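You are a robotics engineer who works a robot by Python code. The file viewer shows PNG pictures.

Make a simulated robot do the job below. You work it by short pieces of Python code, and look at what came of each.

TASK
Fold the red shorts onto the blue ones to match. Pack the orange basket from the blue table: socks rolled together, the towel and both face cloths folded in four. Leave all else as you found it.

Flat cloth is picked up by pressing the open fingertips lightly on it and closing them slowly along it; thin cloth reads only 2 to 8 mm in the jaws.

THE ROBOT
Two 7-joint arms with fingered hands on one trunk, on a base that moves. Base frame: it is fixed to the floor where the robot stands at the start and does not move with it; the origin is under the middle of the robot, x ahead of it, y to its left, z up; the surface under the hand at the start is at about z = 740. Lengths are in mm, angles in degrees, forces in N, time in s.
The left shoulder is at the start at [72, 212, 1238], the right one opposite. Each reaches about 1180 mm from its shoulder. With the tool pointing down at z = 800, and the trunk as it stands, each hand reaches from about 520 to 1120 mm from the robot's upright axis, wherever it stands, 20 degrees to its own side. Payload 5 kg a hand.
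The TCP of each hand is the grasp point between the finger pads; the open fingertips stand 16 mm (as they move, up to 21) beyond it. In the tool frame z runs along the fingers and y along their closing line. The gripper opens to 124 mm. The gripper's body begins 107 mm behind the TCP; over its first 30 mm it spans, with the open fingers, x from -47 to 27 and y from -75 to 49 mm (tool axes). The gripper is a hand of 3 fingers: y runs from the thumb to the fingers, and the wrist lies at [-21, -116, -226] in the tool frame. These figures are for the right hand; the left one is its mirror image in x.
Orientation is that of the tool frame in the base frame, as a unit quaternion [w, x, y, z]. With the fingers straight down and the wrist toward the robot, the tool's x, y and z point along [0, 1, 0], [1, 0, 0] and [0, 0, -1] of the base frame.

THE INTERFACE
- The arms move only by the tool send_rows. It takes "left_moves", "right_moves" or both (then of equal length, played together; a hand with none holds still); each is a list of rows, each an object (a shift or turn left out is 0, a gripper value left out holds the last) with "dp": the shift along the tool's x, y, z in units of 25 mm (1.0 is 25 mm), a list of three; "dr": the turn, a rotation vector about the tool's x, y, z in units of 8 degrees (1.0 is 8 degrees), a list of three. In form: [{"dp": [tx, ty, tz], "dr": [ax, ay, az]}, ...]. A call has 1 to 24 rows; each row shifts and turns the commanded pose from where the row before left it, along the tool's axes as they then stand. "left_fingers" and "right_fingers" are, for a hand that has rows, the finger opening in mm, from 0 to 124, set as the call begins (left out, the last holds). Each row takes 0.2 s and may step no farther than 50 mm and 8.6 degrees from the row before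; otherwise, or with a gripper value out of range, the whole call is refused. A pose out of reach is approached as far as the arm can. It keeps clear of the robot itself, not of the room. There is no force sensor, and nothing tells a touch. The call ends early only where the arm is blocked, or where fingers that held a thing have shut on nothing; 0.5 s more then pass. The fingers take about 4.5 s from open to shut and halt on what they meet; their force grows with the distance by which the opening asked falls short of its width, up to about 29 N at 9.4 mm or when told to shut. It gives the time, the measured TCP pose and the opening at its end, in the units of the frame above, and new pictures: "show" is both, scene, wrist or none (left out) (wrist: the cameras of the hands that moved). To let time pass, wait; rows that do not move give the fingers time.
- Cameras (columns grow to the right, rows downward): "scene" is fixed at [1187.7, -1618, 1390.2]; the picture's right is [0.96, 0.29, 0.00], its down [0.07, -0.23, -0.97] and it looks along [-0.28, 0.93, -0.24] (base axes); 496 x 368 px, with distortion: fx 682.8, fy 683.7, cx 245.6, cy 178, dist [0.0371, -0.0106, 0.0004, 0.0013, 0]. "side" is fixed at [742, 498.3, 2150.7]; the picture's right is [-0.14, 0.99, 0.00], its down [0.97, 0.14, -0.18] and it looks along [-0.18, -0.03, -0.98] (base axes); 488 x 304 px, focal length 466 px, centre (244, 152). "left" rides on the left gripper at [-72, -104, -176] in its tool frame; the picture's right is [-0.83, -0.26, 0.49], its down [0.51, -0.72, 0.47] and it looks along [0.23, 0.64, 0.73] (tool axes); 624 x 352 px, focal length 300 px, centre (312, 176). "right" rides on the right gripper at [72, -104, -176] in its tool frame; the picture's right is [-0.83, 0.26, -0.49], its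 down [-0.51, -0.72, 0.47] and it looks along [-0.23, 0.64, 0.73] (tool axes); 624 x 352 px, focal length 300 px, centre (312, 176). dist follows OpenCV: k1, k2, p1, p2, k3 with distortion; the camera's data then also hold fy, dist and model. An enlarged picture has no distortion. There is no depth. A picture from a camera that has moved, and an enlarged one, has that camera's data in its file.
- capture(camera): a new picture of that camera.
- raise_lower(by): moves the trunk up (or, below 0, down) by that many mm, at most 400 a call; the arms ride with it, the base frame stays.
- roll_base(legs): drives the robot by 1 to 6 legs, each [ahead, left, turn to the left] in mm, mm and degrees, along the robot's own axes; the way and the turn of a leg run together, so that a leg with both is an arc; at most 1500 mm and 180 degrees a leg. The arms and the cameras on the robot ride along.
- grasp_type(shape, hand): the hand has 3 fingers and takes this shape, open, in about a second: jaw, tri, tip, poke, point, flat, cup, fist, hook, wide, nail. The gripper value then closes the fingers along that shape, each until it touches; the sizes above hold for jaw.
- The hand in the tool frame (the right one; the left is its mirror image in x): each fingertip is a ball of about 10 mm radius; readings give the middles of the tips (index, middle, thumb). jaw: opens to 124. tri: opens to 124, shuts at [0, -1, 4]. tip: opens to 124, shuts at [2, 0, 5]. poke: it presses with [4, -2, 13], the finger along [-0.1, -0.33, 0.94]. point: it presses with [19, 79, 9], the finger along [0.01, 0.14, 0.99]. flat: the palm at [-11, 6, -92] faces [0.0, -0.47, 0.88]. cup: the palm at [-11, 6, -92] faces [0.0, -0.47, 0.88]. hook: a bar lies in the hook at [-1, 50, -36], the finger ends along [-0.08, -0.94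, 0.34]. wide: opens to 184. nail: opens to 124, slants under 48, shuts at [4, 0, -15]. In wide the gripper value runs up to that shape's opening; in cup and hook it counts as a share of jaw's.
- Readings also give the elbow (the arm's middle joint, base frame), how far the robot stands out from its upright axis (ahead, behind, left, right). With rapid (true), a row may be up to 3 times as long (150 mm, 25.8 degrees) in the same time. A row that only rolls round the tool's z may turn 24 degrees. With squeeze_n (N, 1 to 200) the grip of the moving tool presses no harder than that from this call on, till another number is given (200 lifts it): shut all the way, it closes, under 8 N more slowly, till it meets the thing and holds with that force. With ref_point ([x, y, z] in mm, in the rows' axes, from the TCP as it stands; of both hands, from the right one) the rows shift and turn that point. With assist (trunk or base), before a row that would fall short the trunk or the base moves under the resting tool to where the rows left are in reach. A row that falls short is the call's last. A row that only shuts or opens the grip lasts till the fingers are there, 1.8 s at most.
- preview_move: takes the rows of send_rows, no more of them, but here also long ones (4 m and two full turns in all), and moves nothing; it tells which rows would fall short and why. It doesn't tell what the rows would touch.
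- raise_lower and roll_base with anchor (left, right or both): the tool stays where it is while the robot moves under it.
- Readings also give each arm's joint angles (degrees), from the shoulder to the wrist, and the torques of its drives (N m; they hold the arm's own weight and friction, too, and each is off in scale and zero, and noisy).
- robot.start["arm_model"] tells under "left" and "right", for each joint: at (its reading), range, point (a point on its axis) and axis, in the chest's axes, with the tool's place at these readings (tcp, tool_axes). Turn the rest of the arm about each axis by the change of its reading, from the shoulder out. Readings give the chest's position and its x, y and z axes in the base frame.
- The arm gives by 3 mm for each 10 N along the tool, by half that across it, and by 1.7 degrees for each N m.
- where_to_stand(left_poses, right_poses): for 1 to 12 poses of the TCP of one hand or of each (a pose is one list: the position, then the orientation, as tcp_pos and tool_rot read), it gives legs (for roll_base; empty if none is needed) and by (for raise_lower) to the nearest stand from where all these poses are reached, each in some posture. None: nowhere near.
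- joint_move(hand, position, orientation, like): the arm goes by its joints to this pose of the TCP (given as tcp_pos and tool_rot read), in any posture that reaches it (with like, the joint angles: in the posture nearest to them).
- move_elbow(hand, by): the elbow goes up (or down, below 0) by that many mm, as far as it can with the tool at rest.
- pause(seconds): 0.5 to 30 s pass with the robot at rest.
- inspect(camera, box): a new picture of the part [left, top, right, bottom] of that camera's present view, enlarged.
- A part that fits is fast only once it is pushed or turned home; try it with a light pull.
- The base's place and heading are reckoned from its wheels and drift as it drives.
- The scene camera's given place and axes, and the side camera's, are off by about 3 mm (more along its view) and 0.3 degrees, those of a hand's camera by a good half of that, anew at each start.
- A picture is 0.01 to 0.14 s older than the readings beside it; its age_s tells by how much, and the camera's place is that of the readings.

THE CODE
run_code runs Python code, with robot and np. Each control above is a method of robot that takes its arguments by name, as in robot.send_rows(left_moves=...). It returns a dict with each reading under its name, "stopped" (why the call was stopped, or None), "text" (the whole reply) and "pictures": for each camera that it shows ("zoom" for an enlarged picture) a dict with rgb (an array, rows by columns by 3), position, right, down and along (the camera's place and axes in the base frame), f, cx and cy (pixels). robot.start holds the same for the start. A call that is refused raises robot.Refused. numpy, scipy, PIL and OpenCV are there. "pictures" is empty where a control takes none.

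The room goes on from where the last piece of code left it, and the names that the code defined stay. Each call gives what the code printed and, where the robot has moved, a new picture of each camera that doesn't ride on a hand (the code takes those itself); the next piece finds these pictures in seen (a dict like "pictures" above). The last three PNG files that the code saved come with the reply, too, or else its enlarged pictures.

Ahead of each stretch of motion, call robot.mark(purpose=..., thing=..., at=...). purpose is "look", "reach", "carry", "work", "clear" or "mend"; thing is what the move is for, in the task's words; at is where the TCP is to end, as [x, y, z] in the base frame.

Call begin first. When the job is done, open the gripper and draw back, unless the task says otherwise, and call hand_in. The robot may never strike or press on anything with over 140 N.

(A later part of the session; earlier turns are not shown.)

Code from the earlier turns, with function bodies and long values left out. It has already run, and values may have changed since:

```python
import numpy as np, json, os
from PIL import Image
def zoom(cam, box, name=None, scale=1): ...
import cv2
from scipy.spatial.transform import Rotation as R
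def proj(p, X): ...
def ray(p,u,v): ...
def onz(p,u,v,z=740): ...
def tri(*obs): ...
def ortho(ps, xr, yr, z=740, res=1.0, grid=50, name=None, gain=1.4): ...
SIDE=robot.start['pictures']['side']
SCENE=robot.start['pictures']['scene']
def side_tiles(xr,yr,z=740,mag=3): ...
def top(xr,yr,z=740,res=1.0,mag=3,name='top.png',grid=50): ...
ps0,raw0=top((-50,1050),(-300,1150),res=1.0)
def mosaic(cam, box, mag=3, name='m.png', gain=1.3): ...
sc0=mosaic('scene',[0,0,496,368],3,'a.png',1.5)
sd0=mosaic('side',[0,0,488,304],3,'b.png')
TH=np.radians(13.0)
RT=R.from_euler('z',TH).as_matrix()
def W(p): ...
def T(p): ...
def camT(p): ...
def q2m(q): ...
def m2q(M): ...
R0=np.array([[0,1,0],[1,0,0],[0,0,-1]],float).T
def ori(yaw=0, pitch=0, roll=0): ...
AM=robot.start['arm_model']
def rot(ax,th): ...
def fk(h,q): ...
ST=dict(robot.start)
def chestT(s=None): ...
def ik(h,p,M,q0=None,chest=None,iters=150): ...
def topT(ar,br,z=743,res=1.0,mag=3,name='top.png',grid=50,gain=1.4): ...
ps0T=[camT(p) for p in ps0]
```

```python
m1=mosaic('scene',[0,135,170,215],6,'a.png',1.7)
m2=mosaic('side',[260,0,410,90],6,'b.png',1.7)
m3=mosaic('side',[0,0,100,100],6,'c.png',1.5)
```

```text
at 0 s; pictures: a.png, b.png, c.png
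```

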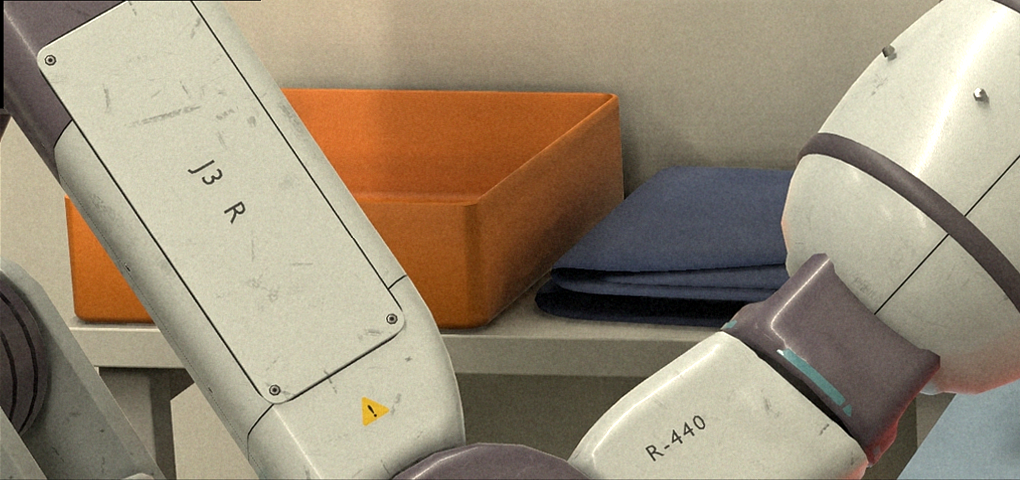

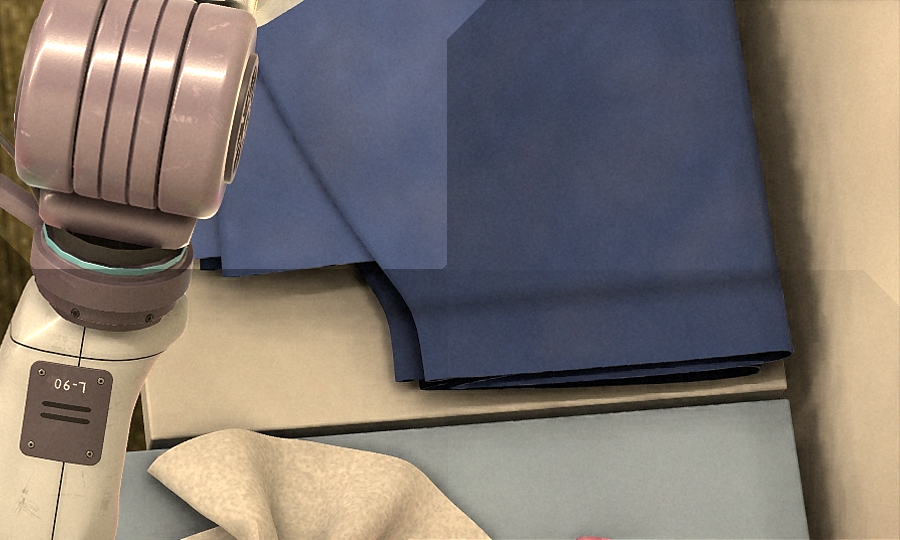

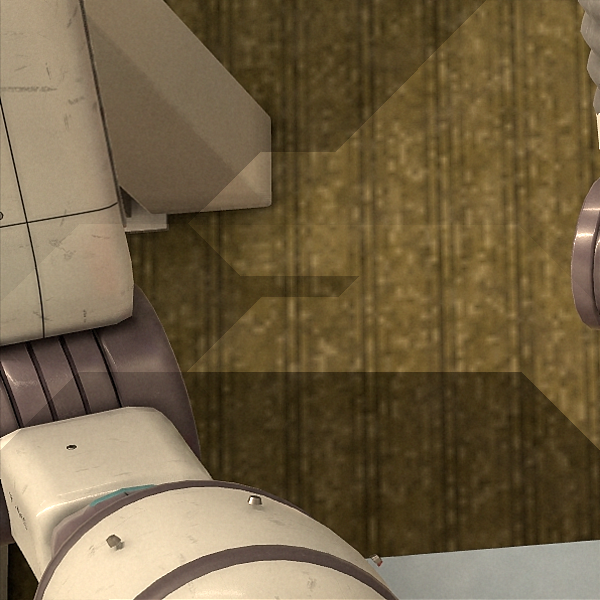

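```python
def onb(p,u,v,b):
    o,d=ray(p,u,v); return o+d*(b-o[1])/d[1]
m1T=camT(m1); m2T=camT(m2); m3T=camT(m3); sc0T=camT(sc0); sd0T=camT(sd0)
np.set_printoptions(precision=1,suppress=True,linewidth=160)
print('side table edge',onz(m2T,150,440,743),onz(m2T,783,390,743), onb(m1T,300,333,488), onb(m1T,690,340,488))
print('basket bottom',onz(m1T,480,327,743),onz(m1T,78,320,743))
b0=onz(m1T,480,327,743)[1]
print('basket top',onb(m1T,478,203,b0),onb(m1T,65,197,b0))
zt=onb(m1T,478,203,b0)[2]; print(onz(m1T,617,93,zt))
print('pile',onb(m1T,537,300,520),onb(m1T,555,270,525),onb(m1T,665,168,820))
print('pile top',[onz(m2T,*uv,778) for uv in [(792,355),(420,380),(222,275),(735,0)]])
for z in (0,100,300,450,600,800): print(z,onz(m3T,272,205,z),onz(m3T,272,115,z),onz(m3T,165,230,z))
for b in (-300,-500,-700,-1000,-1300): print(b,onb(sc0T,50,690,b),onb(sc0T,92,1085,b),onb(sc0T,357,1100,b))
```

```text
side table edge [339.1 491.4 743. ] [340.  828.1 743. ] [-75.9 488.  745.2] [162.9 488.  745.2]
basket bottom [ 25.6 517.  743. ] [-225.   516.4  743. ]
basket top [ 29.  517.  820.6] [-226.8  517.   820.2]
[ 24.7 842.7 820.6]
pile [ 60.9 520.  759.8] [ 71.6 525.  777.6] [ 61.6 820.  774. ]
pile top [array([333.8, 822.7, 778. ]), array([331. , 629.3, 778. ]), array([265. , 533.5, 778. ]), array([134.5, 820.8, 778. ])]
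0 [-223.9 -570.7    0. ] [-303.1 -569.9    0. ] [-209.5 -658.     0. ]
100 [-174.7 -529.3  100. ] [-250.2 -528.6  100. ] [-161.  -612.6  100. ]
300 [ -76.2 -446.6  300. ] [-144.4 -446.   300. ] [ -63.8 -521.8  300. ]
450 [  -2.3 -384.6  450. ] [ -65. -384.  450.] [   9.  -453.7  450. ]
600 [  71.5 -322.6  600. ] [  14.4 -322.   600. ] [  81.9 -385.6  600. ]
800 [ 170.  -239.9  800. ] [ 120.2 -239.4  800. ] [ 179.  -294.7  800. ]
-300 [ 127.5 -300.   861.6] [ 134.6 -300.   506.6] [ 364.4 -300.   501.3]
-500 [ 213.7 -500.   930.1] [ 220.  -500.   621.1] [ 420.  -500.   616.5]
-700 [ 300.  -700.   998.6] [ 305.3 -700.   735.6] [ 475.6 -700.   731.6]
-1000 [  429.4 -1000.   1101.3] [  433.3 -1000.    907.3] [  558.9 -1000.    904.4]
-1300 [  558.8 -1300.   1204. ] [  561.3 -1300.   1079. ] [  642.2 -1300.   1077.1]
at 0 s; pictures: none, as the robot has not moved
```

```python
def reach(h,p,M,chest=None,n=6):
    best=None; rng=np.random.default_rng(0); lo,hi=np.array(AM[h]['range']).T
    seeds=[ST[h+'_joint angles'],[20,30,0,110,0,-80,0],[10,60,30,120,40,-70,0],[40,20,-30,110,0,-90,30]]
    for q0 in seeds:
        q,ep,er,pts=ik(h,p,M,q0,chest)
        if best is None or ep+5*er<best[1]+5*best[2]: best=(q,ep,er,pts)
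        if ep<1 and er<.5: break
    return best
for h,b in (('right',-270),('left',165)):
    for yaw in (-90,-45,0,45,90):
        print(h,yaw,[ (a,int(reach(h,[a,b,760],ori(yaw))[1])) for a in (370,420,490,560,700,880,990)])
print(robot.where_to_stand(left_poses=[list(W([a,165,760]))+m2q(RT@ori(0)) for a in (870,490)],right_poses=[list(W([a,-270,760]))+m2q(RT@ori(0)) for a in (985,375)])['text'])
zoom('side',[0,0,160,100],'c.png',2);
```

```text
right -90 [(370, 0), (420, 0), (490, 0), (560, 0), (700, 0), (880, 0), (990, 48)]
right -45 [(370, 0), (420, 0), (490, 0), (560, 0), (700, 0), (880, 0), (990, 0)]
right 0 [(370, 3), (420, 0), (490, 0), (560, 0), (700, 0), (880, 0), (990, 0)]
right 45 [(370, 0), (420, 0), (490, 0), (560, 0), (700, 0), (880, 0), (990, 19)]
right 90 [(370, 0), (420, 0), (490, 0), (560, 0), (700, 0), (880, 3), (990, 70)]
left -90 [(370, 0), (420, 0), (490, 0), (560, 0), (700, 0), (880, 0), (990, 9)]
left -45 [(370, 24), (420, 0), (490, 0), (560, 0), (700, 0), (880, 0), (990, 0)]
left 0 [(370, 66), (420, 38), (490, 0), (560, 0), (700, 0), (880, 0), (990, 0)]
left 45 [(370, 34), (420, 12), (490, 0), (560, 0), (700, 0), (880, 0), (990, 0)]
left 90 [(370, 0), (420, 0), (490, 0), (560, 0), (700, 0), (880, 0), (990, 0)]
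legs: [[225.0, 75.0, 0.0]]
by: 100.0
at 0 s; pictures: scene, side, c.png
```

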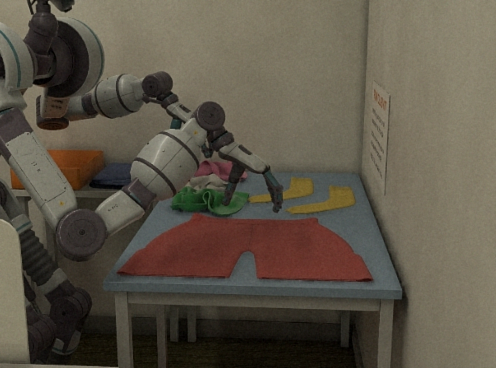

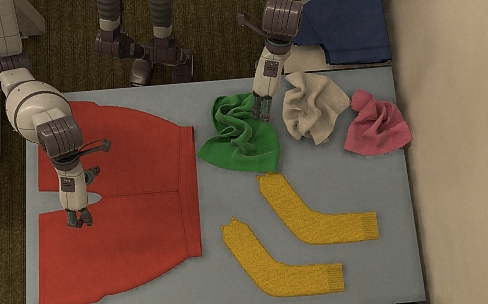

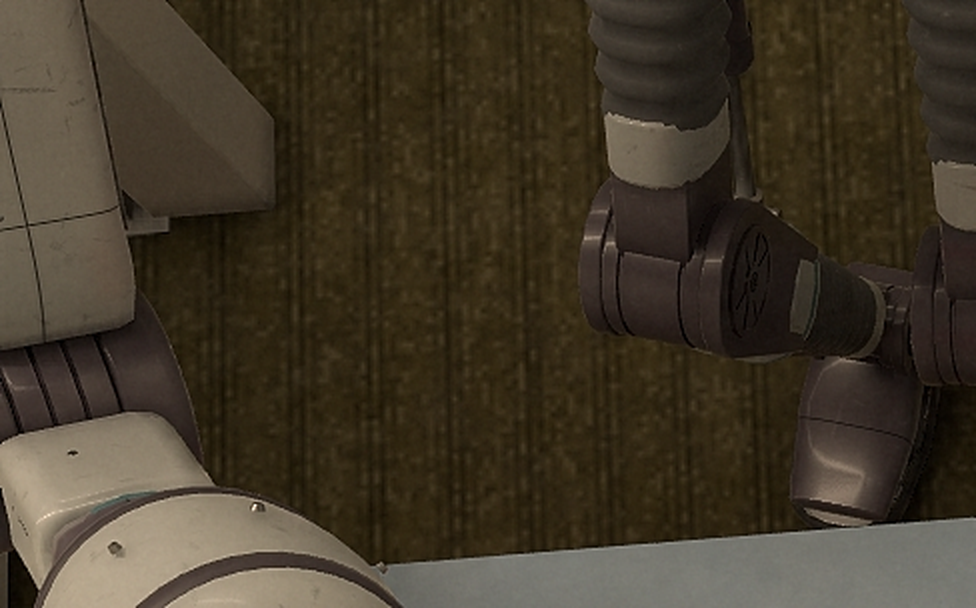

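```python
from scipy.interpolate import PchipInterpolator, CubicSpline
from scipy.spatial.transform import Slerp
HANDS=('left','right')
def meas(h,s=None):
    s=s or ST; return T(s[h+'_tcp_pos']), RT.T@R.from_matrix(q2m(s[h+'_tool_rot'])).as_matrix()
CMD={h:meas(h) for h in HANDS}
TIPLOG=[]
def ypr(M):
    e=R.from_matrix(M@R0.T).as_euler('ZYX',degrees=True); return np.array([e[0],-e[1],e[2]])
def upd(r,show=True,hs=HANDS):
    for k,v in r.items():
        if k not in('pictures',): ST[k]=v
    for h in hs:
        p,M=meas(h); TIPLOG.append((h,ST[h+'_shape'],ST[h+'_gripper_width'],ST[h+'_fingertips']))
        if show: print(f"{h[0].upper()} p={p} ypr={ypr(M)} err={p-CMD[h][0]} w={ST[h+'_gripper_width']} tips={ST[h+'_fingertips']} elb={T(ST[h+'_elbow']).round()}")
    if show or r.get('stopped'): print('t',r.get('time_s'),'stopped:',r.get('stopped'))
def sync(hs=HANDS):
    for h in hs: CMD[h]=meas(h)
def dense(start,wps,n=40):
    # smooth curve through the waypoints (p,M); same parameter for both hands
    P=np.array([start[0]]+[np.asarray(w[0],float) for w in wps]); Ms=[start[1]]
    for w in wps: Ms.append(Ms[-1] if (len(w)<2 or w[1] is None) else w[1])
    return P,Ms
def plan(L=None,Rr=None,v=40,w=7.5,start=None,ease=True,nmin=1,smooth=True):
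    start=start or CMD; tr={}
    for h,wp in (('left',L),('right',Rr)):
        if wp is not None: tr[h]=dense(start[h],wp)
    n=max(len(P) for P,_ in tr.values()); assert all(len(P)==n for P,_ in tr.values())
    seg=np.zeros(n-1)
    for P,Ms in tr.values():
        d=np.linalg.norm(np.diff(P,axis=0),axis=1)/v
        a=np.array([np.degrees(R.from_matrix(Ms[i].T@Ms[i+1]).magnitude()) for i in range(n-1)])/w
        seg=np.maximum(seg,np.maximum(d,a))
    seg=np.maximum(seg,1e-3); s=np.r_[0,np.cumsum(seg)]
    ss=np.linspace(0,s[-1],600); fs={}
    cost=np.zeros(599)
    for h,(P,Ms) in tr.items():
        f=PchipInterpolator(s,P) if (smooth and n>2) else (lambda x,P=P:np.stack([np.interp(x,s,P[:,k]) for k in range(3)],-1))
        sl=Slerp(s,R.from_matrix(np.array(Ms))); fs[h]=(f,sl)
        pp=f(ss); rr=sl(np.clip(ss,0,s[-1]))
        cost=np.maximum(cost,np.maximum(np.linalg.norm(np.diff(pp,axis=0),axis=1)/v,np.degrees((rr[:-1].inv()*rr[1:]).magnitude())/w))
    cum=np.r_[0,np.cumsum(cost+1e-9)]; tot=cum[-1]
    N=max(nmin,int(np.ceil(tot+(1.0 if ease and tot>1.5 else 0)-1e-6)),1)
    wts=np.ones(N)
    if ease and N>=3: wts[0]=.55; wts[-1]=.45
    u=np.cumsum(wts)/wts.sum()*tot; sk=np.clip(np.interp(u,cum,ss),0,s[-1])
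    return {h:[(np.array(f(x)),sl(x).as_matrix()) for x in sk] for h,(f,sl) in fs.items()}
def torows(st,poses):
    rows=[]; p,M=st
    for q,N in poses:
        rows.append({'dp':[float(x) for x in M.T@(q-p)/25],'dr':[float(x) for x in np.degrees(R.from_matrix(M.T@N).as_rotvec())/8]}); p,M=q,N
    return rows
LAST={}
def play(pl,lf=None,rf=None,show=None,verbose=True,**kw):
    n=len(next(iter(pl.values()))); k=int(np.ceil(n/24)); cuts=np.linspace(0,n,k+1).round().astype(int)
    for i in range(k):
        args=dict(kw)
        for h in pl: args[h+'_moves']=torows(CMD[h],pl[h][cuts[i]:cuts[i+1]])
        if lf is not None and 'left' in pl: args['left_fingers']=lf
        if rf is not None and 'right' in pl: args['right_fingers']=rf
        if show and i==k-1: args['show']=show
        r=robot.send_rows(**args); LAST['r']=r
        for h in pl: CMD[h]=pl[h][cuts[i+1]-1]
        upd(r,verbose and (i==k-1 or r.get('stopped')),tuple(pl))
        if r.get('stopped'):
            print(r['text'][:400]); sync(tuple(pl)); break
    return r
def go(L=None,Rr=None,lf=None,rf=None,v=40,w=7.5,nmin=1,ease=True,smooth=True,**kw):
    return play(plan(L,Rr,v,w,ease=ease,nmin=nmin,smooth=smooth),lf,rf,**kw)
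def prev(L=None,Rr=None):
    args={}
    for h,wp in (('left',L),('right',Rr)):
        if wp is not None:
            P,Ms=dense(CMD[h],wp); args[h+'_moves']=torows(CMD[h],list(zip(P[1:],Ms[1:])))
    r=robot.preview_move(**args); print(r['text']); return r
def mark(purpose,thing,p): robot.mark(purpose=purpose,thing=thing,at=[float(round(x,1)) for x in W(p)])
def arc(p0,p1,hgt,y0,y1,n=6):
    p0=np.array(p0,float); p1=np.array(p1,float); out=[]
    for t in np.linspace(0,1,n+1)[1:]:
        s=(1-np.cos(np.pi*t))/2; p=p0+(p1-p0)*s; p[2]+=hgt*np.sin(np.pi*t)
        out.append((p,ori(*(np.array(y0,float)*(1-t)+np.array(y1,float)*t))))
    return out
print(CMD['left'][0],ypr(CMD['left'][1]),CMD['right'][0],ypr(CMD['right'][1]))
Lw=[([865,163,820],ori(0)),([865,163,760],ori(0))]+arc([865,163,760],[500,163,775],150,(0,0,0),(0,35,0))+[([440,163,830],ori(0,35))]
Rw=[([978,-262,820],ori(0)),([978,-262,760],ori(0))]+arc([978,-262,760],[385,-262,775],240,(0,0,0),(0,35,0))+[([325,-262,830],ori(0,35))]
r=prev(Lw,Rw); print({k:v for k,v in r.items() if k!='text'})
```

```text
[445.4 410.4 904.3] [-12.8   0.2   0.3] [688.2 -84.7 878.3] [-12.7   0.1   0.4]
left hand would fall short: row 6, 7, 8, 9 (row 6: joint 4 at its end (1 is at the shoulder); short by 32.0 mm and 2.0 degrees; the last pose is in reach with the trunk moved by 50.0 mm; with assist the robot looks for a place from which the rows are in reach)
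right hand would fall short: row 6, 7, 8, 9 (row 6: joint 4 at its end (1 is at the shoulder); short by 21.0 mm and 1.0 degrees; the last pose is in reach with the trunk moved by 50.0 mm; with assist the robot looks for a place from which the rows are in reach)
left fingertips at the last pose, as now bent (base frame): [[453.0, 263.0, 868.0], [448.0, 287.0, 867.0], [336.0, 245.0, 787.0]]
right fingertips at the last pose, as now bent (base frame): [[433.0, -160.0, 867.0], [440.0, -184.0, 867.0], [319.0, -195.0, 787.0]]
{'stopped': None, 'left hand would fall short': 'row 6, 7, 8, 9 (row 6: joint 4 at its end (1 is at the shoulder); short by 32.0 mm and 2.0 degrees; the last pose is in reach with the trunk moved by 50.0 mm; with assist the robot looks for a place from which the rows are in reach)', 'right hand would fall short': 'row 6, 7, 8, 9 (row 6: joint 4 at its end (1 is at the shoulder); short by 21.0 mm and 1.0 degrees; the last pose is in reach with the trunk moved by 50.0 mm; with assist the robot looks for a place from which the rows are in reach)', 'left fingertips at the last pose, as now bent (base frame)': [[453.0, 263.0, 868.0], [448.0, 287.0, 867.0], [336.0, 245.0, 787.0]], 'right fingertips at the last pose, as now bent (base frame)': [[433.0, -160.0, 867.0], [440.0, -184.0, 867.0], [319.0, -195.0, 787.0]], 'pictures': {}}
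at 0 s; pictures: scene, side
```

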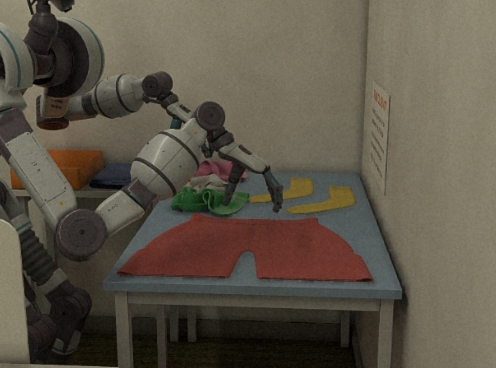

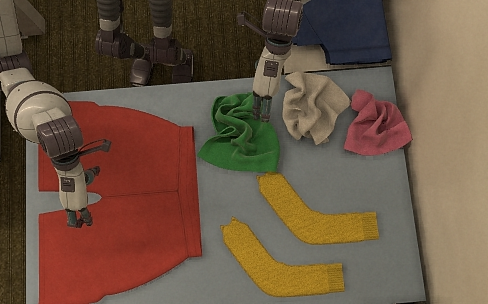

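```python
mark('reach','red shorts',[865,163,820])
r=robot.raise_lower(by=90); upd(r); sync()
print(r['text'])
```

```text
L p=[445.2 410.2 993.1] ypr=[-12.8   0.1   0.1] err=[-0.3 -0.2 88.8] w=123.7 tips=[[-8.7, 70.1, 4.5], [15.7, 71.2, 5.1], [-0.7, -71.5, 2.1]] elb=[ -67.  569. 1074.]
R p=[688.6 -84.6 967.3] ypr=[-12.7   0.2   0.4] err=[ 0.4  0.1 89. ] w=123.7 tips=[[9.4, 71.2, 3.6], [-16.0, 71.9, 5.1], [0.4, -72.1, 2.7]] elb=[ 243. -232.  933.]
t 1.7 stopped: None
time_s: 1.7
left_tcp_pos: [341.5, 499.8, 993.1]
left_tool_rot: [0.0, 0.706, 0.708, 0.001]
left_gripper_width: 123.7
left_shape: jaw
left_fingertips: [[-8.7, 70.1, 4.5], [15.7, 71.2, 5.1], [-0.7, -71.5, 2.1]]
left_joint angles: [-28.9, 39.7, 50.6, 140.3, 58.5, -74.4, 6.8]
left_joint torques: [-3.56, 20.66, 12.49, 7.61, 0.12, 1.22, 0.17]
left_elbow: [-193.2, 539.0, 1073.8]
right_tcp_pos: [690.0, 72.5, 967.3]
right_tool_rot: [-0.001, 0.705, 0.709, 0.004]
right_gripper_width: 123.7
right_shape: jaw
right_fingertips: [[9.4, 71.2, 3.6], [-16.0, 71.9, 5.1], [0.4, -72.1, 2.7]]
right_joint angles: [43.9, -2.7, -30.9, 105.5, -6.5, -98.8, 29.3]
right_joint torques: [26.44, -8.17, 4.26, 10.54, -0.3, 1.37, 0.31]
right_elbow: [288.9, -170.9, 933.1]
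trunk travel left (down, up): [-523.0, 41.0]
robot x, y, heading: [-4.4, 1.5, -0.1]
stands out: [790.0, 280.0, 630.0, 280.0]
chest position: [17.4, 0.2, 1344.5]
chest axes: [[0.9628, 0.0, -0.2701], [0.0, 1.0, -0.0001], [0.2701, 0.0001, 0.9628]]
at 2 s; pictures: scene, side
```

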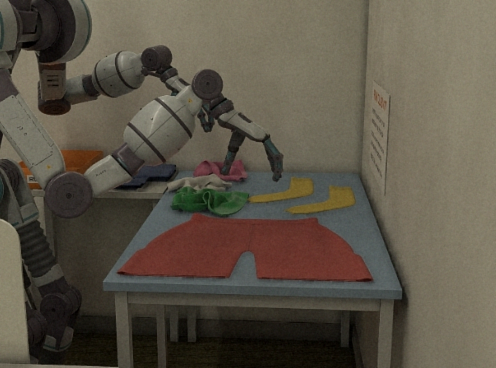

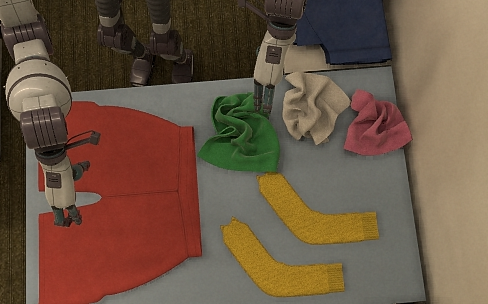

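```python
def chest_at(a,b,hd):  # table frame, heading relative to table
    x,y,h0=ST['robot x, y, heading']; Rb=R.from_euler('z',h0,degrees=True).as_matrix()
    off=Rb.T@(np.array(ST['chest position'])-[x,y,0]); Cm=Rb.T@np.array(ST['chest axes']).T
    Rn=R.from_euler('z',hd,degrees=True).as_matrix()
    return np.array([a,b,0])+Rn@off, Rn@Cm
def track(h,wps,ch,q0=None):
    q=q0 or [20,30,0,110,0,-80,0]; out=[]
    for p,M in wps:
        q,ep,er,pts=ik(h,p,M,q,ch); out.append((int(ep),int(q[3]),int(q[5])))
    return out
for a0 in (40,80,120):
    ch=chest_at(a0,-20,0); print(a0); print(track('left',Lw,ch)); print(track('right',Rw,ch))
sd=mosaic('side',[0,0,250,120],3,'a.png',1.6); sc=mosaic('scene',[0,100,200,368],3,'b.png',1.5)
```

```text
40
[(0, 84, -73), (0, 78, -66), (0, 92, -70), (0, 109, -74), (0, 125, -72), (0, 135, -61), (0, 134, -40), (0, 125, -19), (0, 135, -20)]
[(0, 59, -62), (0, 52, -55), (0, 77, -68), (0, 105, -79), (0, 130, -83), (24, 144, -65), (14, 144, -34), (0, 129, -8), (0, 138, -5)]
80
[(0, 91, -75), (0, 86, -68), (0, 99, -72), (0, 115, -75), (0, 130, -72), (0, 139, -59), (0, 137, -37), (0, 127, -15), (0, 137, -16)]
[(0, 69, -66), (0, 62, -59), (0, 85, -71), (0, 111, -81), (0, 135, -84), (52, 144, -57), (23, 144, -34), (0, 130, -8), (0, 138, 3)]
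120
[(0, 98, -77), (0, 92, -70), (0, 105, -74), (0, 120, -76), (0, 134, -72), (0, 142, -57), (0, 140, -34), (0, 129, -11), (0, 138, -10)]
[(0, 77, -70), (0, 72, -63), (0, 92, -73), (0, 117, -83), (0, 140, -85), (73, 144, -48), (28, 144, -38), (0, 130, -30), (0, 137, -35)]
at 2 s; pictures: a.png, b.png
```

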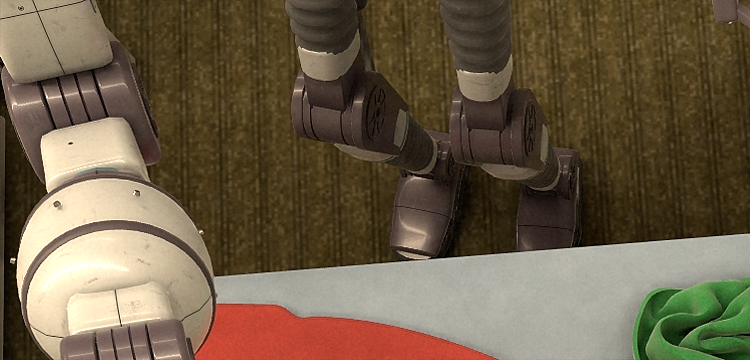

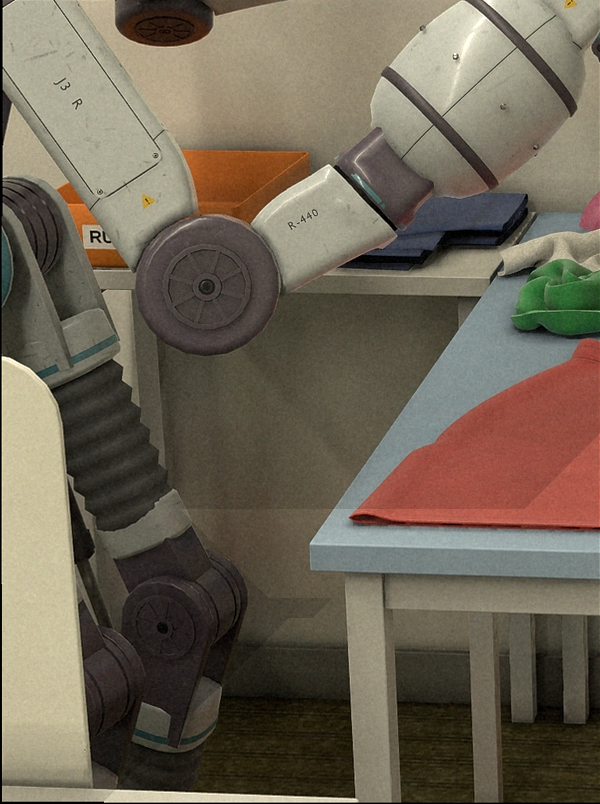

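```python
Lw=[([865,163,820],ori(0)),([865,163,760],ori(0))]+arc([865,163,760],[500,163,775],150,(0,0,0),(0,35,0))+[([440,163,830],ori(0,35))]
Rw=[([978,-262,820],ori(0)),([978,-262,760],ori(0))]+arc([978,-262,760],[385,-262,775],230,(0,0,0),(0,35,0))+[([325,-262,830],ori(0,35))]
print(track('left',Lw,chestT(),ST['left_joint angles'])); print(track('right',Rw,chestT(),ST['right_joint angles']))
for a0,hd in ((0,0),(20,0)):
    ch=chest_at(a0,0,hd); print(a0); print(track('left',Lw,ch)); print(track('right',Rw,ch))
r=prev(Lw,Rw)
```

```text
[(0, 84, -68), (0, 79, -62), (0, 93, -66), (0, 110, -70), (0, 125, -71), (0, 135, -66), (0, 135, -54), (0, 125, -39), (0, 135, -43)]
[(1, 8, -38), (25, 5, -31), (49, 2, -38), (142, 2, -52), (241, 2, -67), (328, 2, -76), (332, 2, -96), (265, 2, -99), (306, 2, -109)]
0
[(0, 76, -70), (0, 70, -63), (0, 85, -68), (0, 103, -72), (0, 119, -71), (0, 130, -62), (0, 131, -43), (0, 122, -22), (0, 133, -25)]
[(0, 46, -56), (0, 36, -48), (0, 68, -63), (0, 98, -75), (0, 124, -80), (0, 142, -69), (0, 143, -39), (0, 128, -10), (0, 137, -9)]
20
[(0, 80, -71), (0, 74, -64), (0, 89, -69), (0, 106, -73), (0, 122, -72), (0, 132, -62), (0, 133, -42), (0, 124, -21), (0, 134, -23)]
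[(0, 52, -59), (0, 44, -52), (0, 72, -65), (0, 101, -76), (0, 127, -81), (1, 144, -68), (1, 144, -36), (0, 128, -8), (0, 137, -7)]
right hand would fall short: row 2 (row 2: the arm is stretched; short by 60.0 mm and 0.0 degrees; another posture of the arm reaches the last pose; with assist the robot looks for a place from which the rows are in reach)
left fingertips at the last pose, as now bent (base frame): [[453.0, 263.0, 868.0], [448.0, 288.0, 867.0], [336.0, 246.0, 787.0]]
right fingertips at the last pose, as now bent (base frame): [[432.0, -160.0, 869.0], [439.0, -184.0, 869.0], [319.0, -195.0, 789.0]]
at 2 s; pictures: scene, side
```

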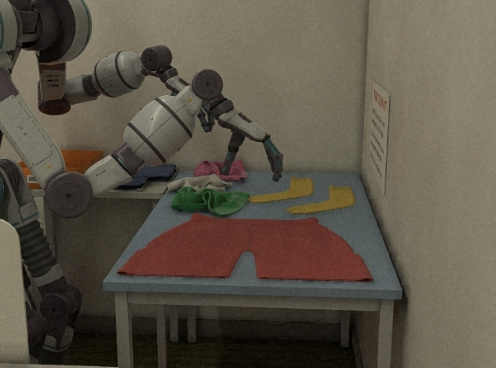

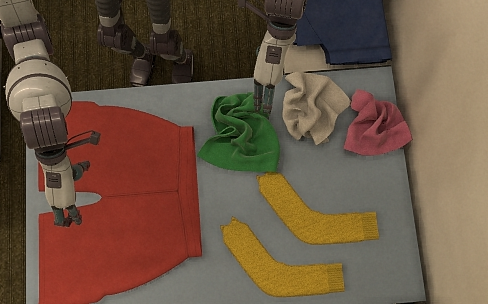

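```python
def baseT():
    x,y,h=ST['robot x, y, heading']; p=T([x,y,0]); return np.array([p[0],p[1],h-13.0])
def leg_to(a,b,hd):
    x,y,h=baseT(); d=R.from_euler('z',-h,degrees=True).apply([a-x,b-y,0]); return [float(d[0]),float(d[1]),float(hd-h)]
print(leg_to(35,10,0))
r=robot.roll_base(legs=[leg_to(35,10,0)]); upd(r); sync(); print(baseT())
Lw=[([865,163,820],ori(0)),([865,163,760],ori(0))]+arc([865,163,760],[500,163,775],150,(0,0,0),(0,30,0))+[([440,163,830],ori(0,30))]
Rw=[([978,-262,820],ori(0)),([978,-262,760],ori(0))]+arc([978,-262,760],[385,-262,775],220,(0,0,0),(0,30,0))+[([325,-262,830],ori(0,30))]
r=prev(Lw,Rw)
```

```text
[36.22525707136557, 16.180237162520463, 13.1]
L p=[377.3 514.  993.3] ypr=[0.5 0.2 0.1] err=[-67.9 103.8   0.2] w=123.7 tips=[[-8.7, 70.1, 4.5], [15.7, 71.2, 5.1], [-0.7, -71.5, 2.1]] elb=[-158.  550. 1074.]
R p=[727.6  88.4 967.7] ypr=[0.6 0.2 0.3] err=[ 39.  173.    0.4] w=123.7 tips=[[9.4, 71.2, 3.6], [-16.0, 71.9, 5.1], [0.4, -72.1, 2.7]] elb=[ 328. -158.  934.]
t 3.4 stopped: None
[38.1 15.2  0.3]
right hand would fall short: row 6, 7, 8 (row 6: joint 4 at its end (1 is at the shoulder); short by 6.0 mm and 0.0 degrees; another posture of the arm reaches the last pose; with assist the robot looks for a place from which the rows are in reach)
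left fingertips at the last pose, as now bent (base frame): [[456.0, 263.0, 862.0], [450.0, 287.0, 862.0], [332.0, 243.0, 793.0]]
right fingertips at the last pose, as now bent (base frame): [[435.0, -160.0, 862.0], [442.0, -184.0, 861.0], [316.0, -196.0, 792.0]]
at 3 s; pictures: scene, side
```

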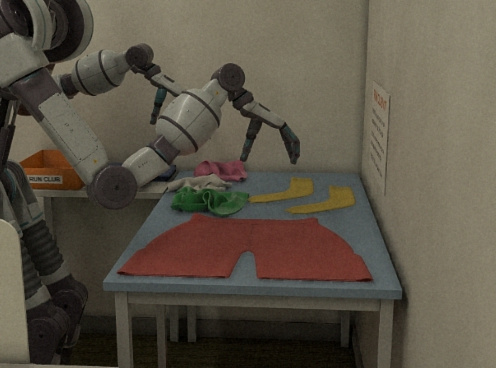

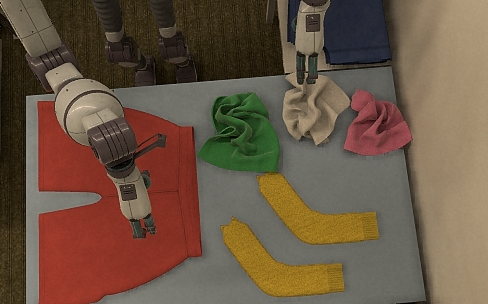

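```python
def cap(c): return camT(robot.capture(camera=c)['pictures'][c])
def save(p,name,scale=2,gain=1.4):
    im=np.clip(p['rgb']*float(gain),0,255).astype(np.uint8); Image.fromarray(im).resize((int(im.shape[1]*scale),int(im.shape[0]*scale)),Image.LANCZOS).save(name)
l1=cap('left'); r1=cap('right')
ortho([l1],(300,1100),(150,900),746,1.0,50,'a.png'); ortho([r1],(500,1100),(-100,800),746,1.0,50,'b.png'); save(l1,'c.png')
```

```text
at 3 s; pictures: a.png, b.png, c.png
```

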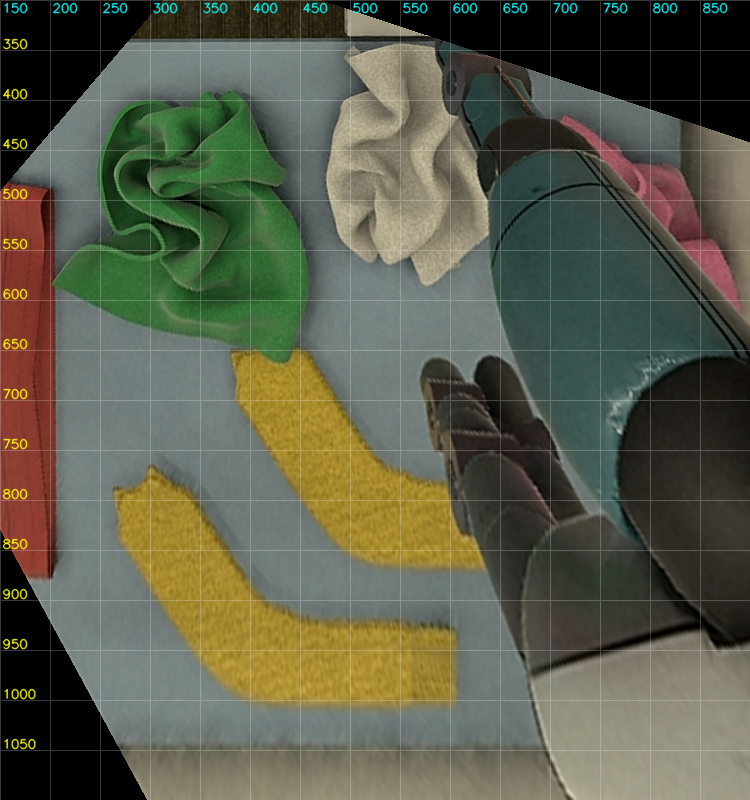

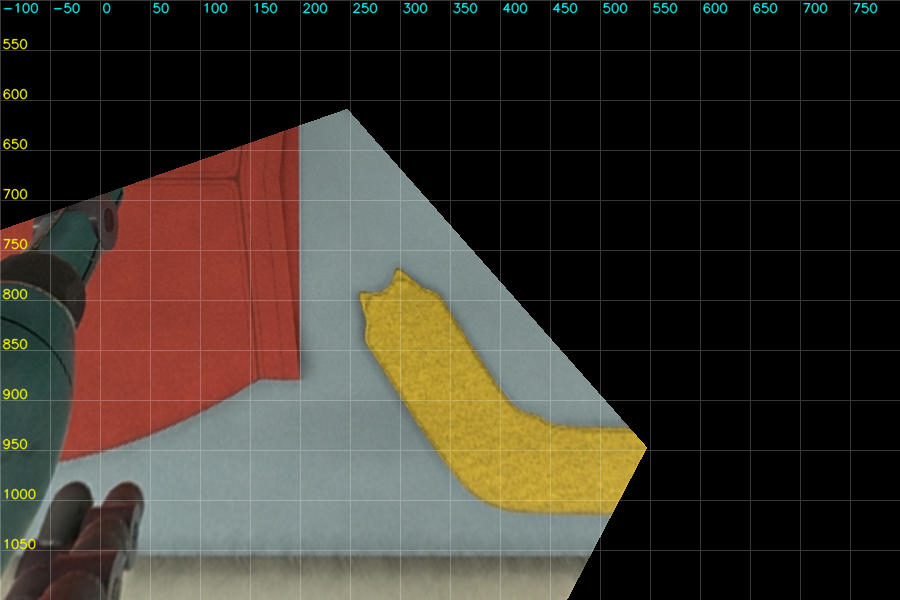

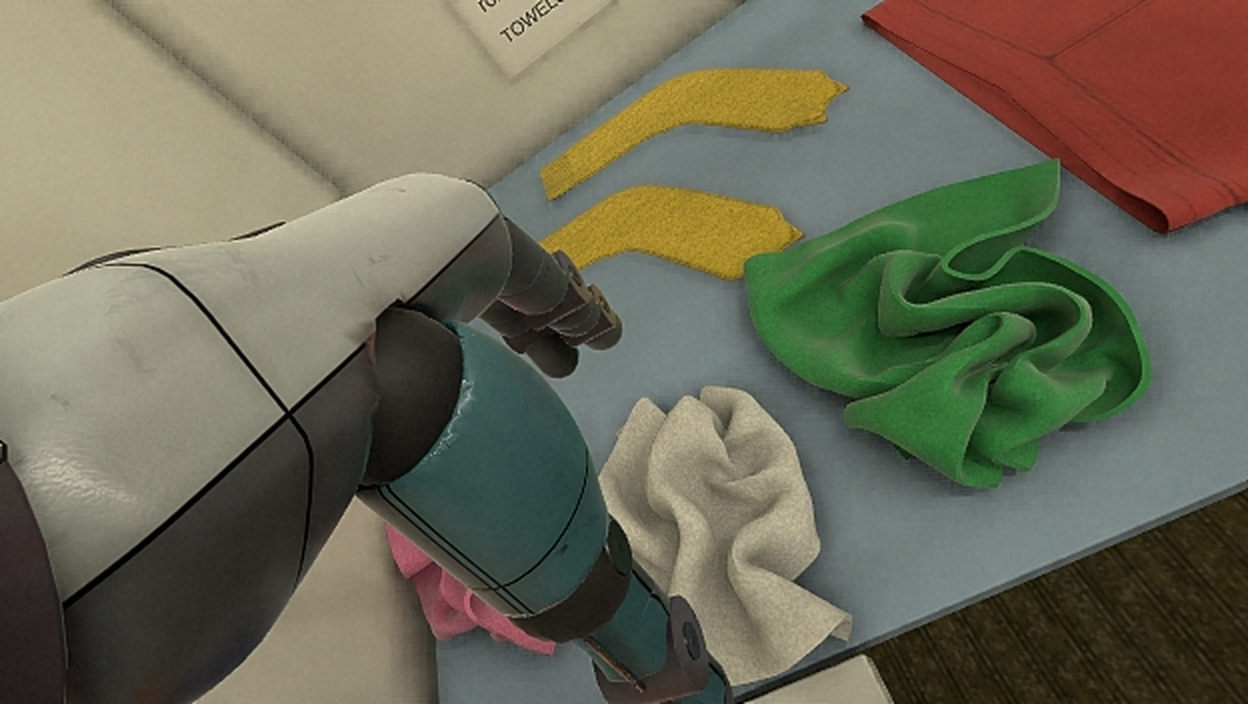

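```python
mark('reach','red shorts',[968,-254,790])
r=go(L=[([700,290,930],ori(0)),([853,172,795],ori(0))],Rr=[([880,-160,900],ori(0)),([968,-254,790],ori(0))],lf=46,rf=46,v=40,show='wrist')
l=camT(r['pictures']['left']); rr=camT(r['pictures']['right'])
save(l,'a.png'); save(rr,'b.png')
A=ortho([l],(750,1080),(0,300),750,0.5,50,'c1.png'); B=ortho([rr],(750,1080),(-350,-50),748,0.5,50,'c2.png')
Image.fromarray(np.hstack([np.array(Image.open('c2.png')),np.array(Image.open('c1.png'))])).save('c.png')
```

```text
L p=[851.8 171.5 795.8] ypr=[0.1 0.1 0.1] err=[-1.2 -0.5  0.8] w=45.3 tips=[[-8.1, 32.2, 4.8], [14.3, 31.7, 4.6], [0.1, -34.2, 4.2]] elb=[338. 379. 970.]
R p=[ 967.8 -254.5  790.9] ypr=[0.1 0.2 0.1] err=[-0.2 -0.5  0.9] w=45.6 tips=[[8.3, 32.4, 5.3], [-14.7, 32.5, 5.3], [-0.5, -33.6, 2.8]] elb=[ 412. -334. 1026.]
t 7.4 stopped: None
at 7 s; pictures: scene, side, c1.png, c2.png, c.png
```

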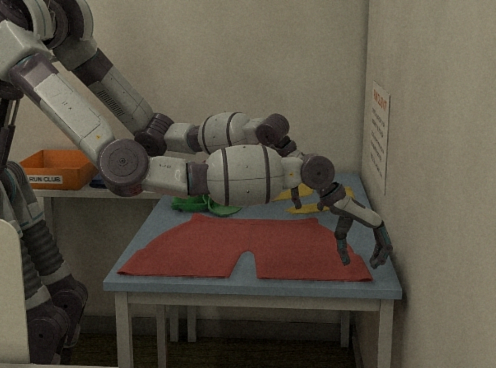

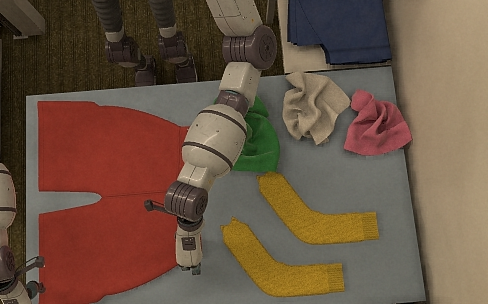

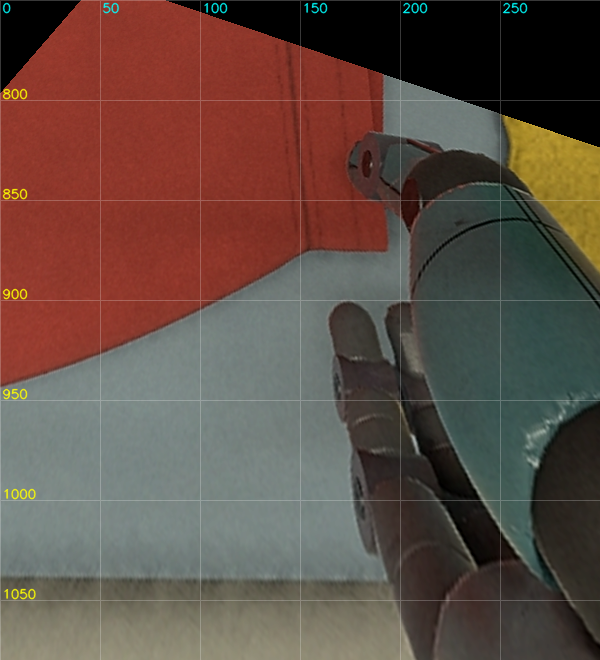

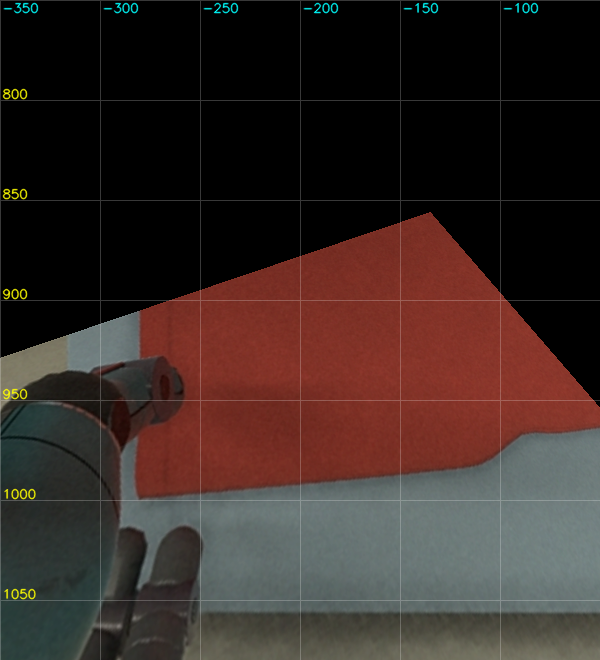

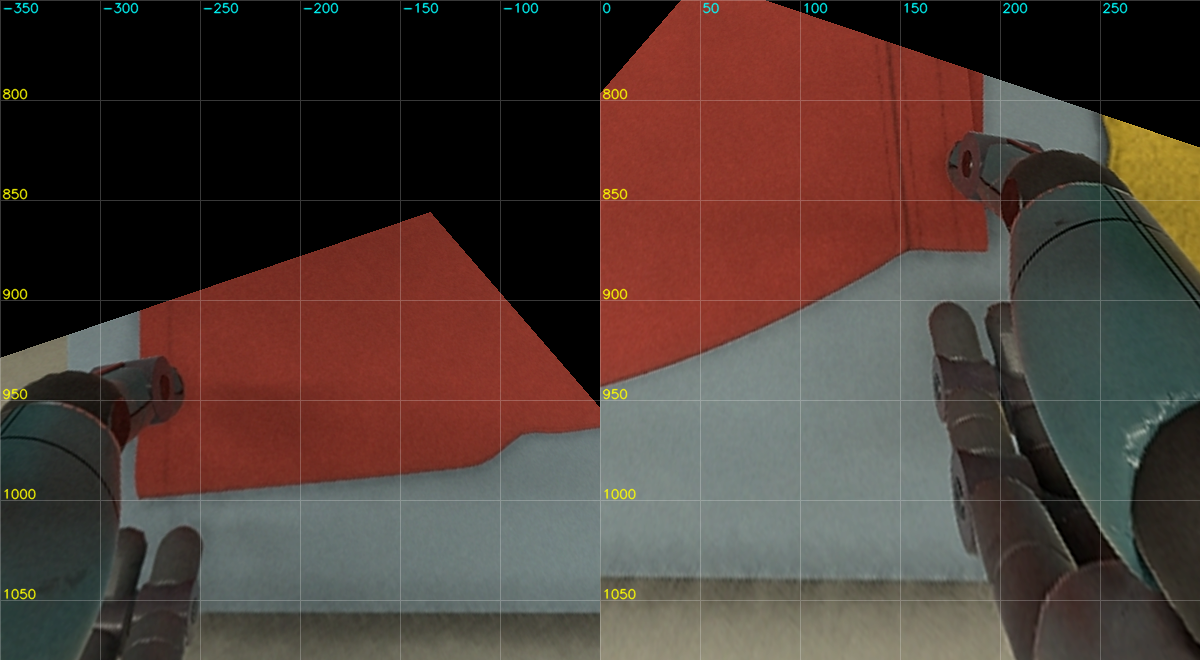

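```python
mark('reach','red shorts',[973,-255,757])
tq0={h:np.array(ST[h+'_joint torques']) for h in HANDS}
r=go(L=[([854,167,770],ori(0)),([854,167,758],ori(0))],Rr=[([974,-255,769],ori(0)),([974,-255,758],ori(0))],v=8)
for h in HANDS: print(h,np.array(ST[h+'_joint torques'])-tq0[h], tq0[h])
def force(h,dtq):
    c,Cm=chestT(); t,Rm,pts,axs=fk(h,ST[h+'_joint angles']); J=(Cm@np.cross(axs,t-pts).T)/1000
    return np.linalg.lstsq(J.T,-np.array(dtq),rcond=None)[0]
for h in HANDS: print(h,force(h,np.array(ST[h+'_joint torques'])-tq0[h]))
def both(name='a.png',scale=1.3):
    l=cap('left'); r_=cap('right'); im=np.hstack([l['rgb'],r_['rgb']]); save({'rgb':im},name,scale); return l,r_
def tipzoom(name='a.png',hs=HANDS):
    ims=[];ps=[]
    for h in hs:
        p=zoom(h,[200,180,460,352] if h=='left' else [164,180,424,352]); ims.append(p['rgb']); ps.append(camT(p))
    save({'rgb':np.hstack(ims)},name,1.2,1.5); return ps
tipzoom('a.png'); zoom('scene',[320,220,420,295],'b.png',1.6);
```

```text
L p=[853.1 167.1 758.3] ypr=[-0.   0.1  0.1] err=[-0.9  0.1  0.3] w=45.3 tips=[[-8.1, 32.2, 4.8], [14.3, 31.7, 4.6], [0.1, -34.2, 4.2]] elb=[333. 368. 963.]
R p=[ 974.3 -254.8  760.3] ypr=[0.1 0.2 0.1] err=[0.3 0.2 2.3] w=45.6 tips=[[8.3, 32.4, 5.3], [-14.7, 32.5, 5.3], [0.0, -33.1, 3.1]] elb=[ 419. -322. 1028.]
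t 9.1 stopped: None
left [-0.3 -1.6 -1.  -0.2  0.   0.   0. ] [39.7  6.5 10.9 14.6 -0.3  1.2  0.2]
right [-1.5 -2.  -2.  -1.8  0.  -0.7 -0.1] [35.6  7.   9.9 11.8 -0.1  1.8  0.4]
left [-1.6  1.9  1.8]
right [-2.5 -1.5  4.2]
at 9 s; pictures: scene, side, a.png, b.png
```

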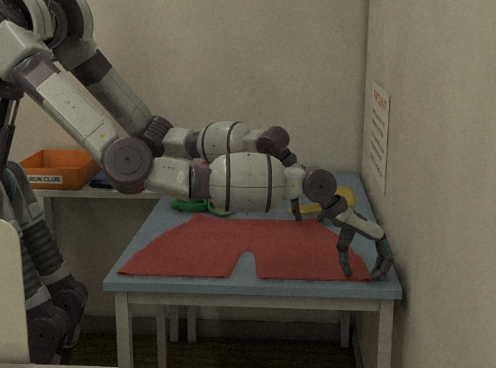

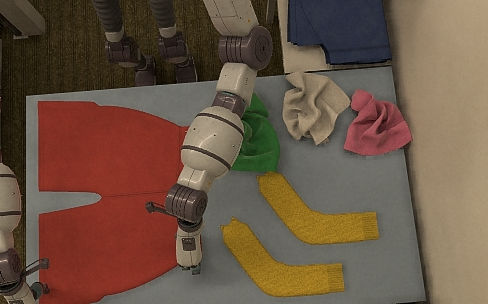

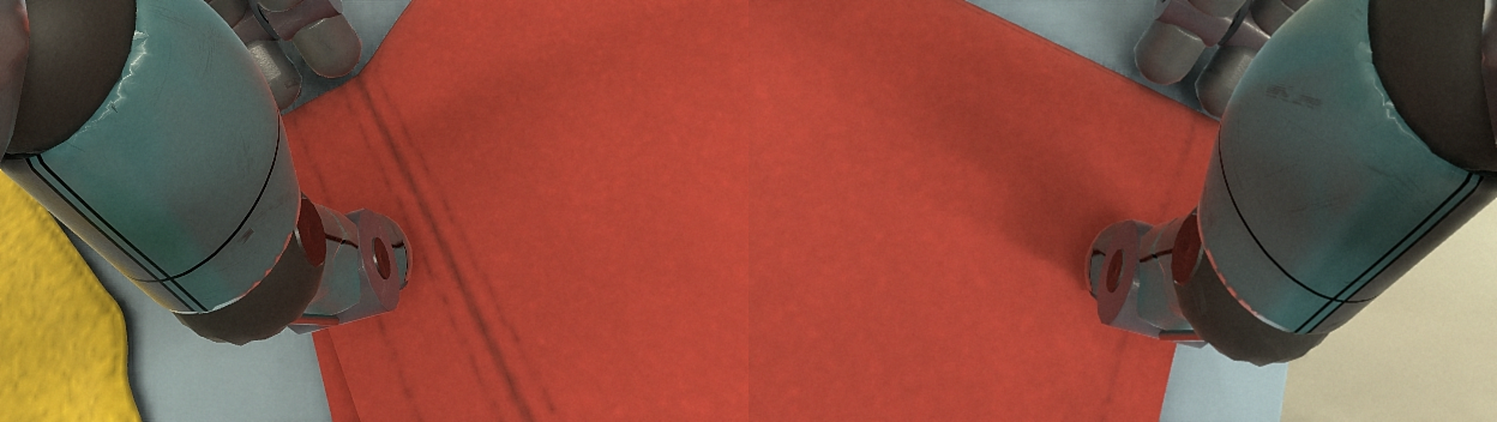

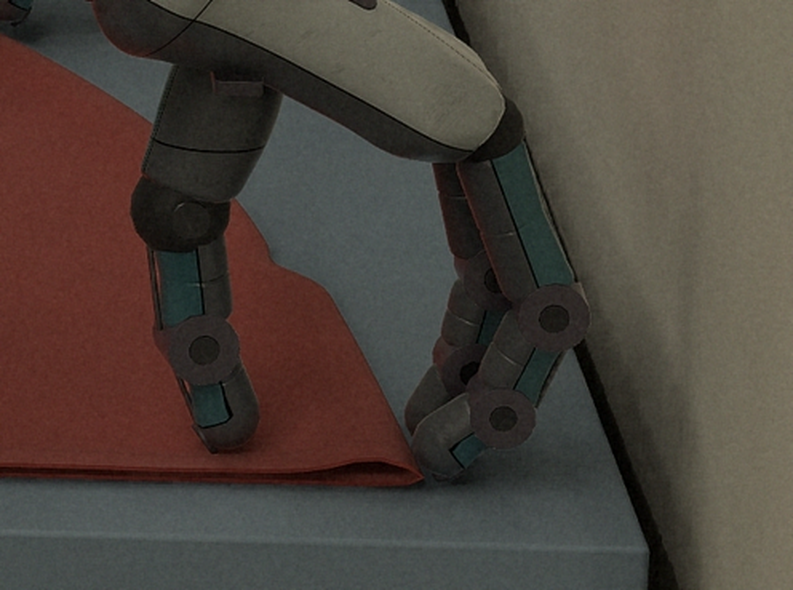

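```python
r=go(L=[([854,167,753],ori(0))],Rr=[([974,-255,757],ori(0))],v=3)
for h in HANDS: print(h,force(h,np.array(ST[h+'_joint torques'])-tq0[h]))
```

```text
L p=[852.9 166.8 754. ] ypr=[0.1 0.1 0.1] err=[-1.1 -0.2  1. ] w=45.3 tips=[[-8.1, 32.2, 4.8], [14.3, 31.7, 4.6], [0.1, -34.2, 4.2]] elb=[334. 370. 964.]
R p=[ 974.8 -254.9  760.8] ypr=[0.1 0.1 0.2] err=[0.8 0.1 3.8] w=44.0 tips=[[8.3, 32.4, 5.3], [-14.7, 32.5, 5.3], [-0.4, -33.3, 4.0]] elb=[ 420. -321. 1029.]
t 10.0 stopped: None
left [-1.2  1.5  2. ]
right [-1.5 -0.7  4.8]
at 10 s; pictures: scene, side
```

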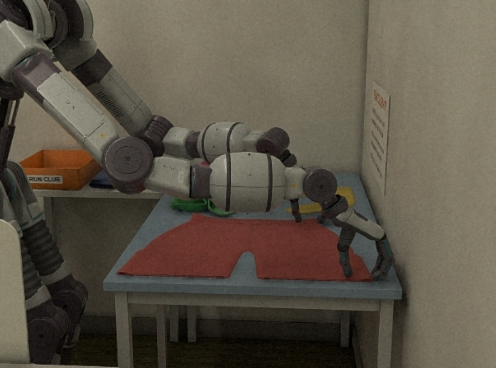

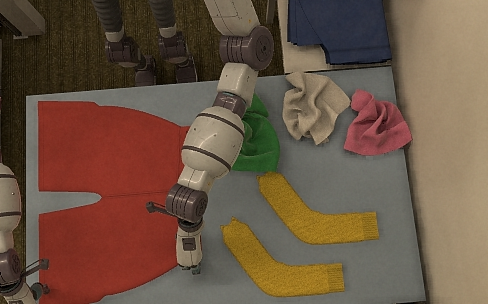

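```python
r=go(L=[([854,167,750.5],ori(0))],Rr=[([974,-255,757.5],ori(0))],v=3)
for h in HANDS: print(h,force(h,np.array(ST[h+'_joint torques'])-tq0[h]))
def hold(hs,n=1,lf=None,rf=None,**kw):
    return play({h:[CMD[h]]*n for h in hs},lf,rf,**kw)
if meas('left')[0][2]-CMD['left'][0][2]>1.8:
    mark('work','red shorts',[974,-255,757])
    r=hold(HANDS,2,lf=0,rf=0)
    tipzoom('a.png'); zoom('scene',[320,220,420,295],'b.png',1.6);
```

```text
L p=[853.3 167.  753.4] ypr=[-0.   0.   0.2] err=[-0.7  0.   2.9] w=45.3 tips=[[-8.1, 32.2, 4.8], [14.3, 31.7, 4.6], [0.1, -34.2, 4.2]] elb=[335. 370. 965.]
R p=[ 974.7 -255.   760.8] ypr=[0.1 0.1 0.2] err=[0.7 0.  3.3] w=44.6 tips=[[8.3, 32.4, 5.3], [-14.7, 32.5, 5.3], [-0.4, -33.3, 4.0]] elb=[ 420. -321. 1029.]
t 10.4 stopped: None
left [-2.8  1.7  5.5]
right [-0.5 -1.2  4.5]
L p=[853.1 166.3 754.1] ypr=[-0.   0.2 -0. ] err=[-0.9 -0.7  3.6] w=0.0 tips=[[-7.6, 3.6, 4.8], [14.2, 4.6, 4.5], [-0.8, -16.7, 4.4]] elb=[335. 370. 964.]
R p=[ 973.7 -254.5  761.2] ypr=[0.1 0.3 0.2] err=[-0.3  0.5  3.7] w=0.0 tips=[[7.0, 4.3, 5.2], [-14.9, 2.0, 3.6], [0.1, -16.1, 4.1]] elb=[ 420. -322. 1028.]
t 13.1 stopped: None
at 13 s; pictures: scene, side, a.png, b.png
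```

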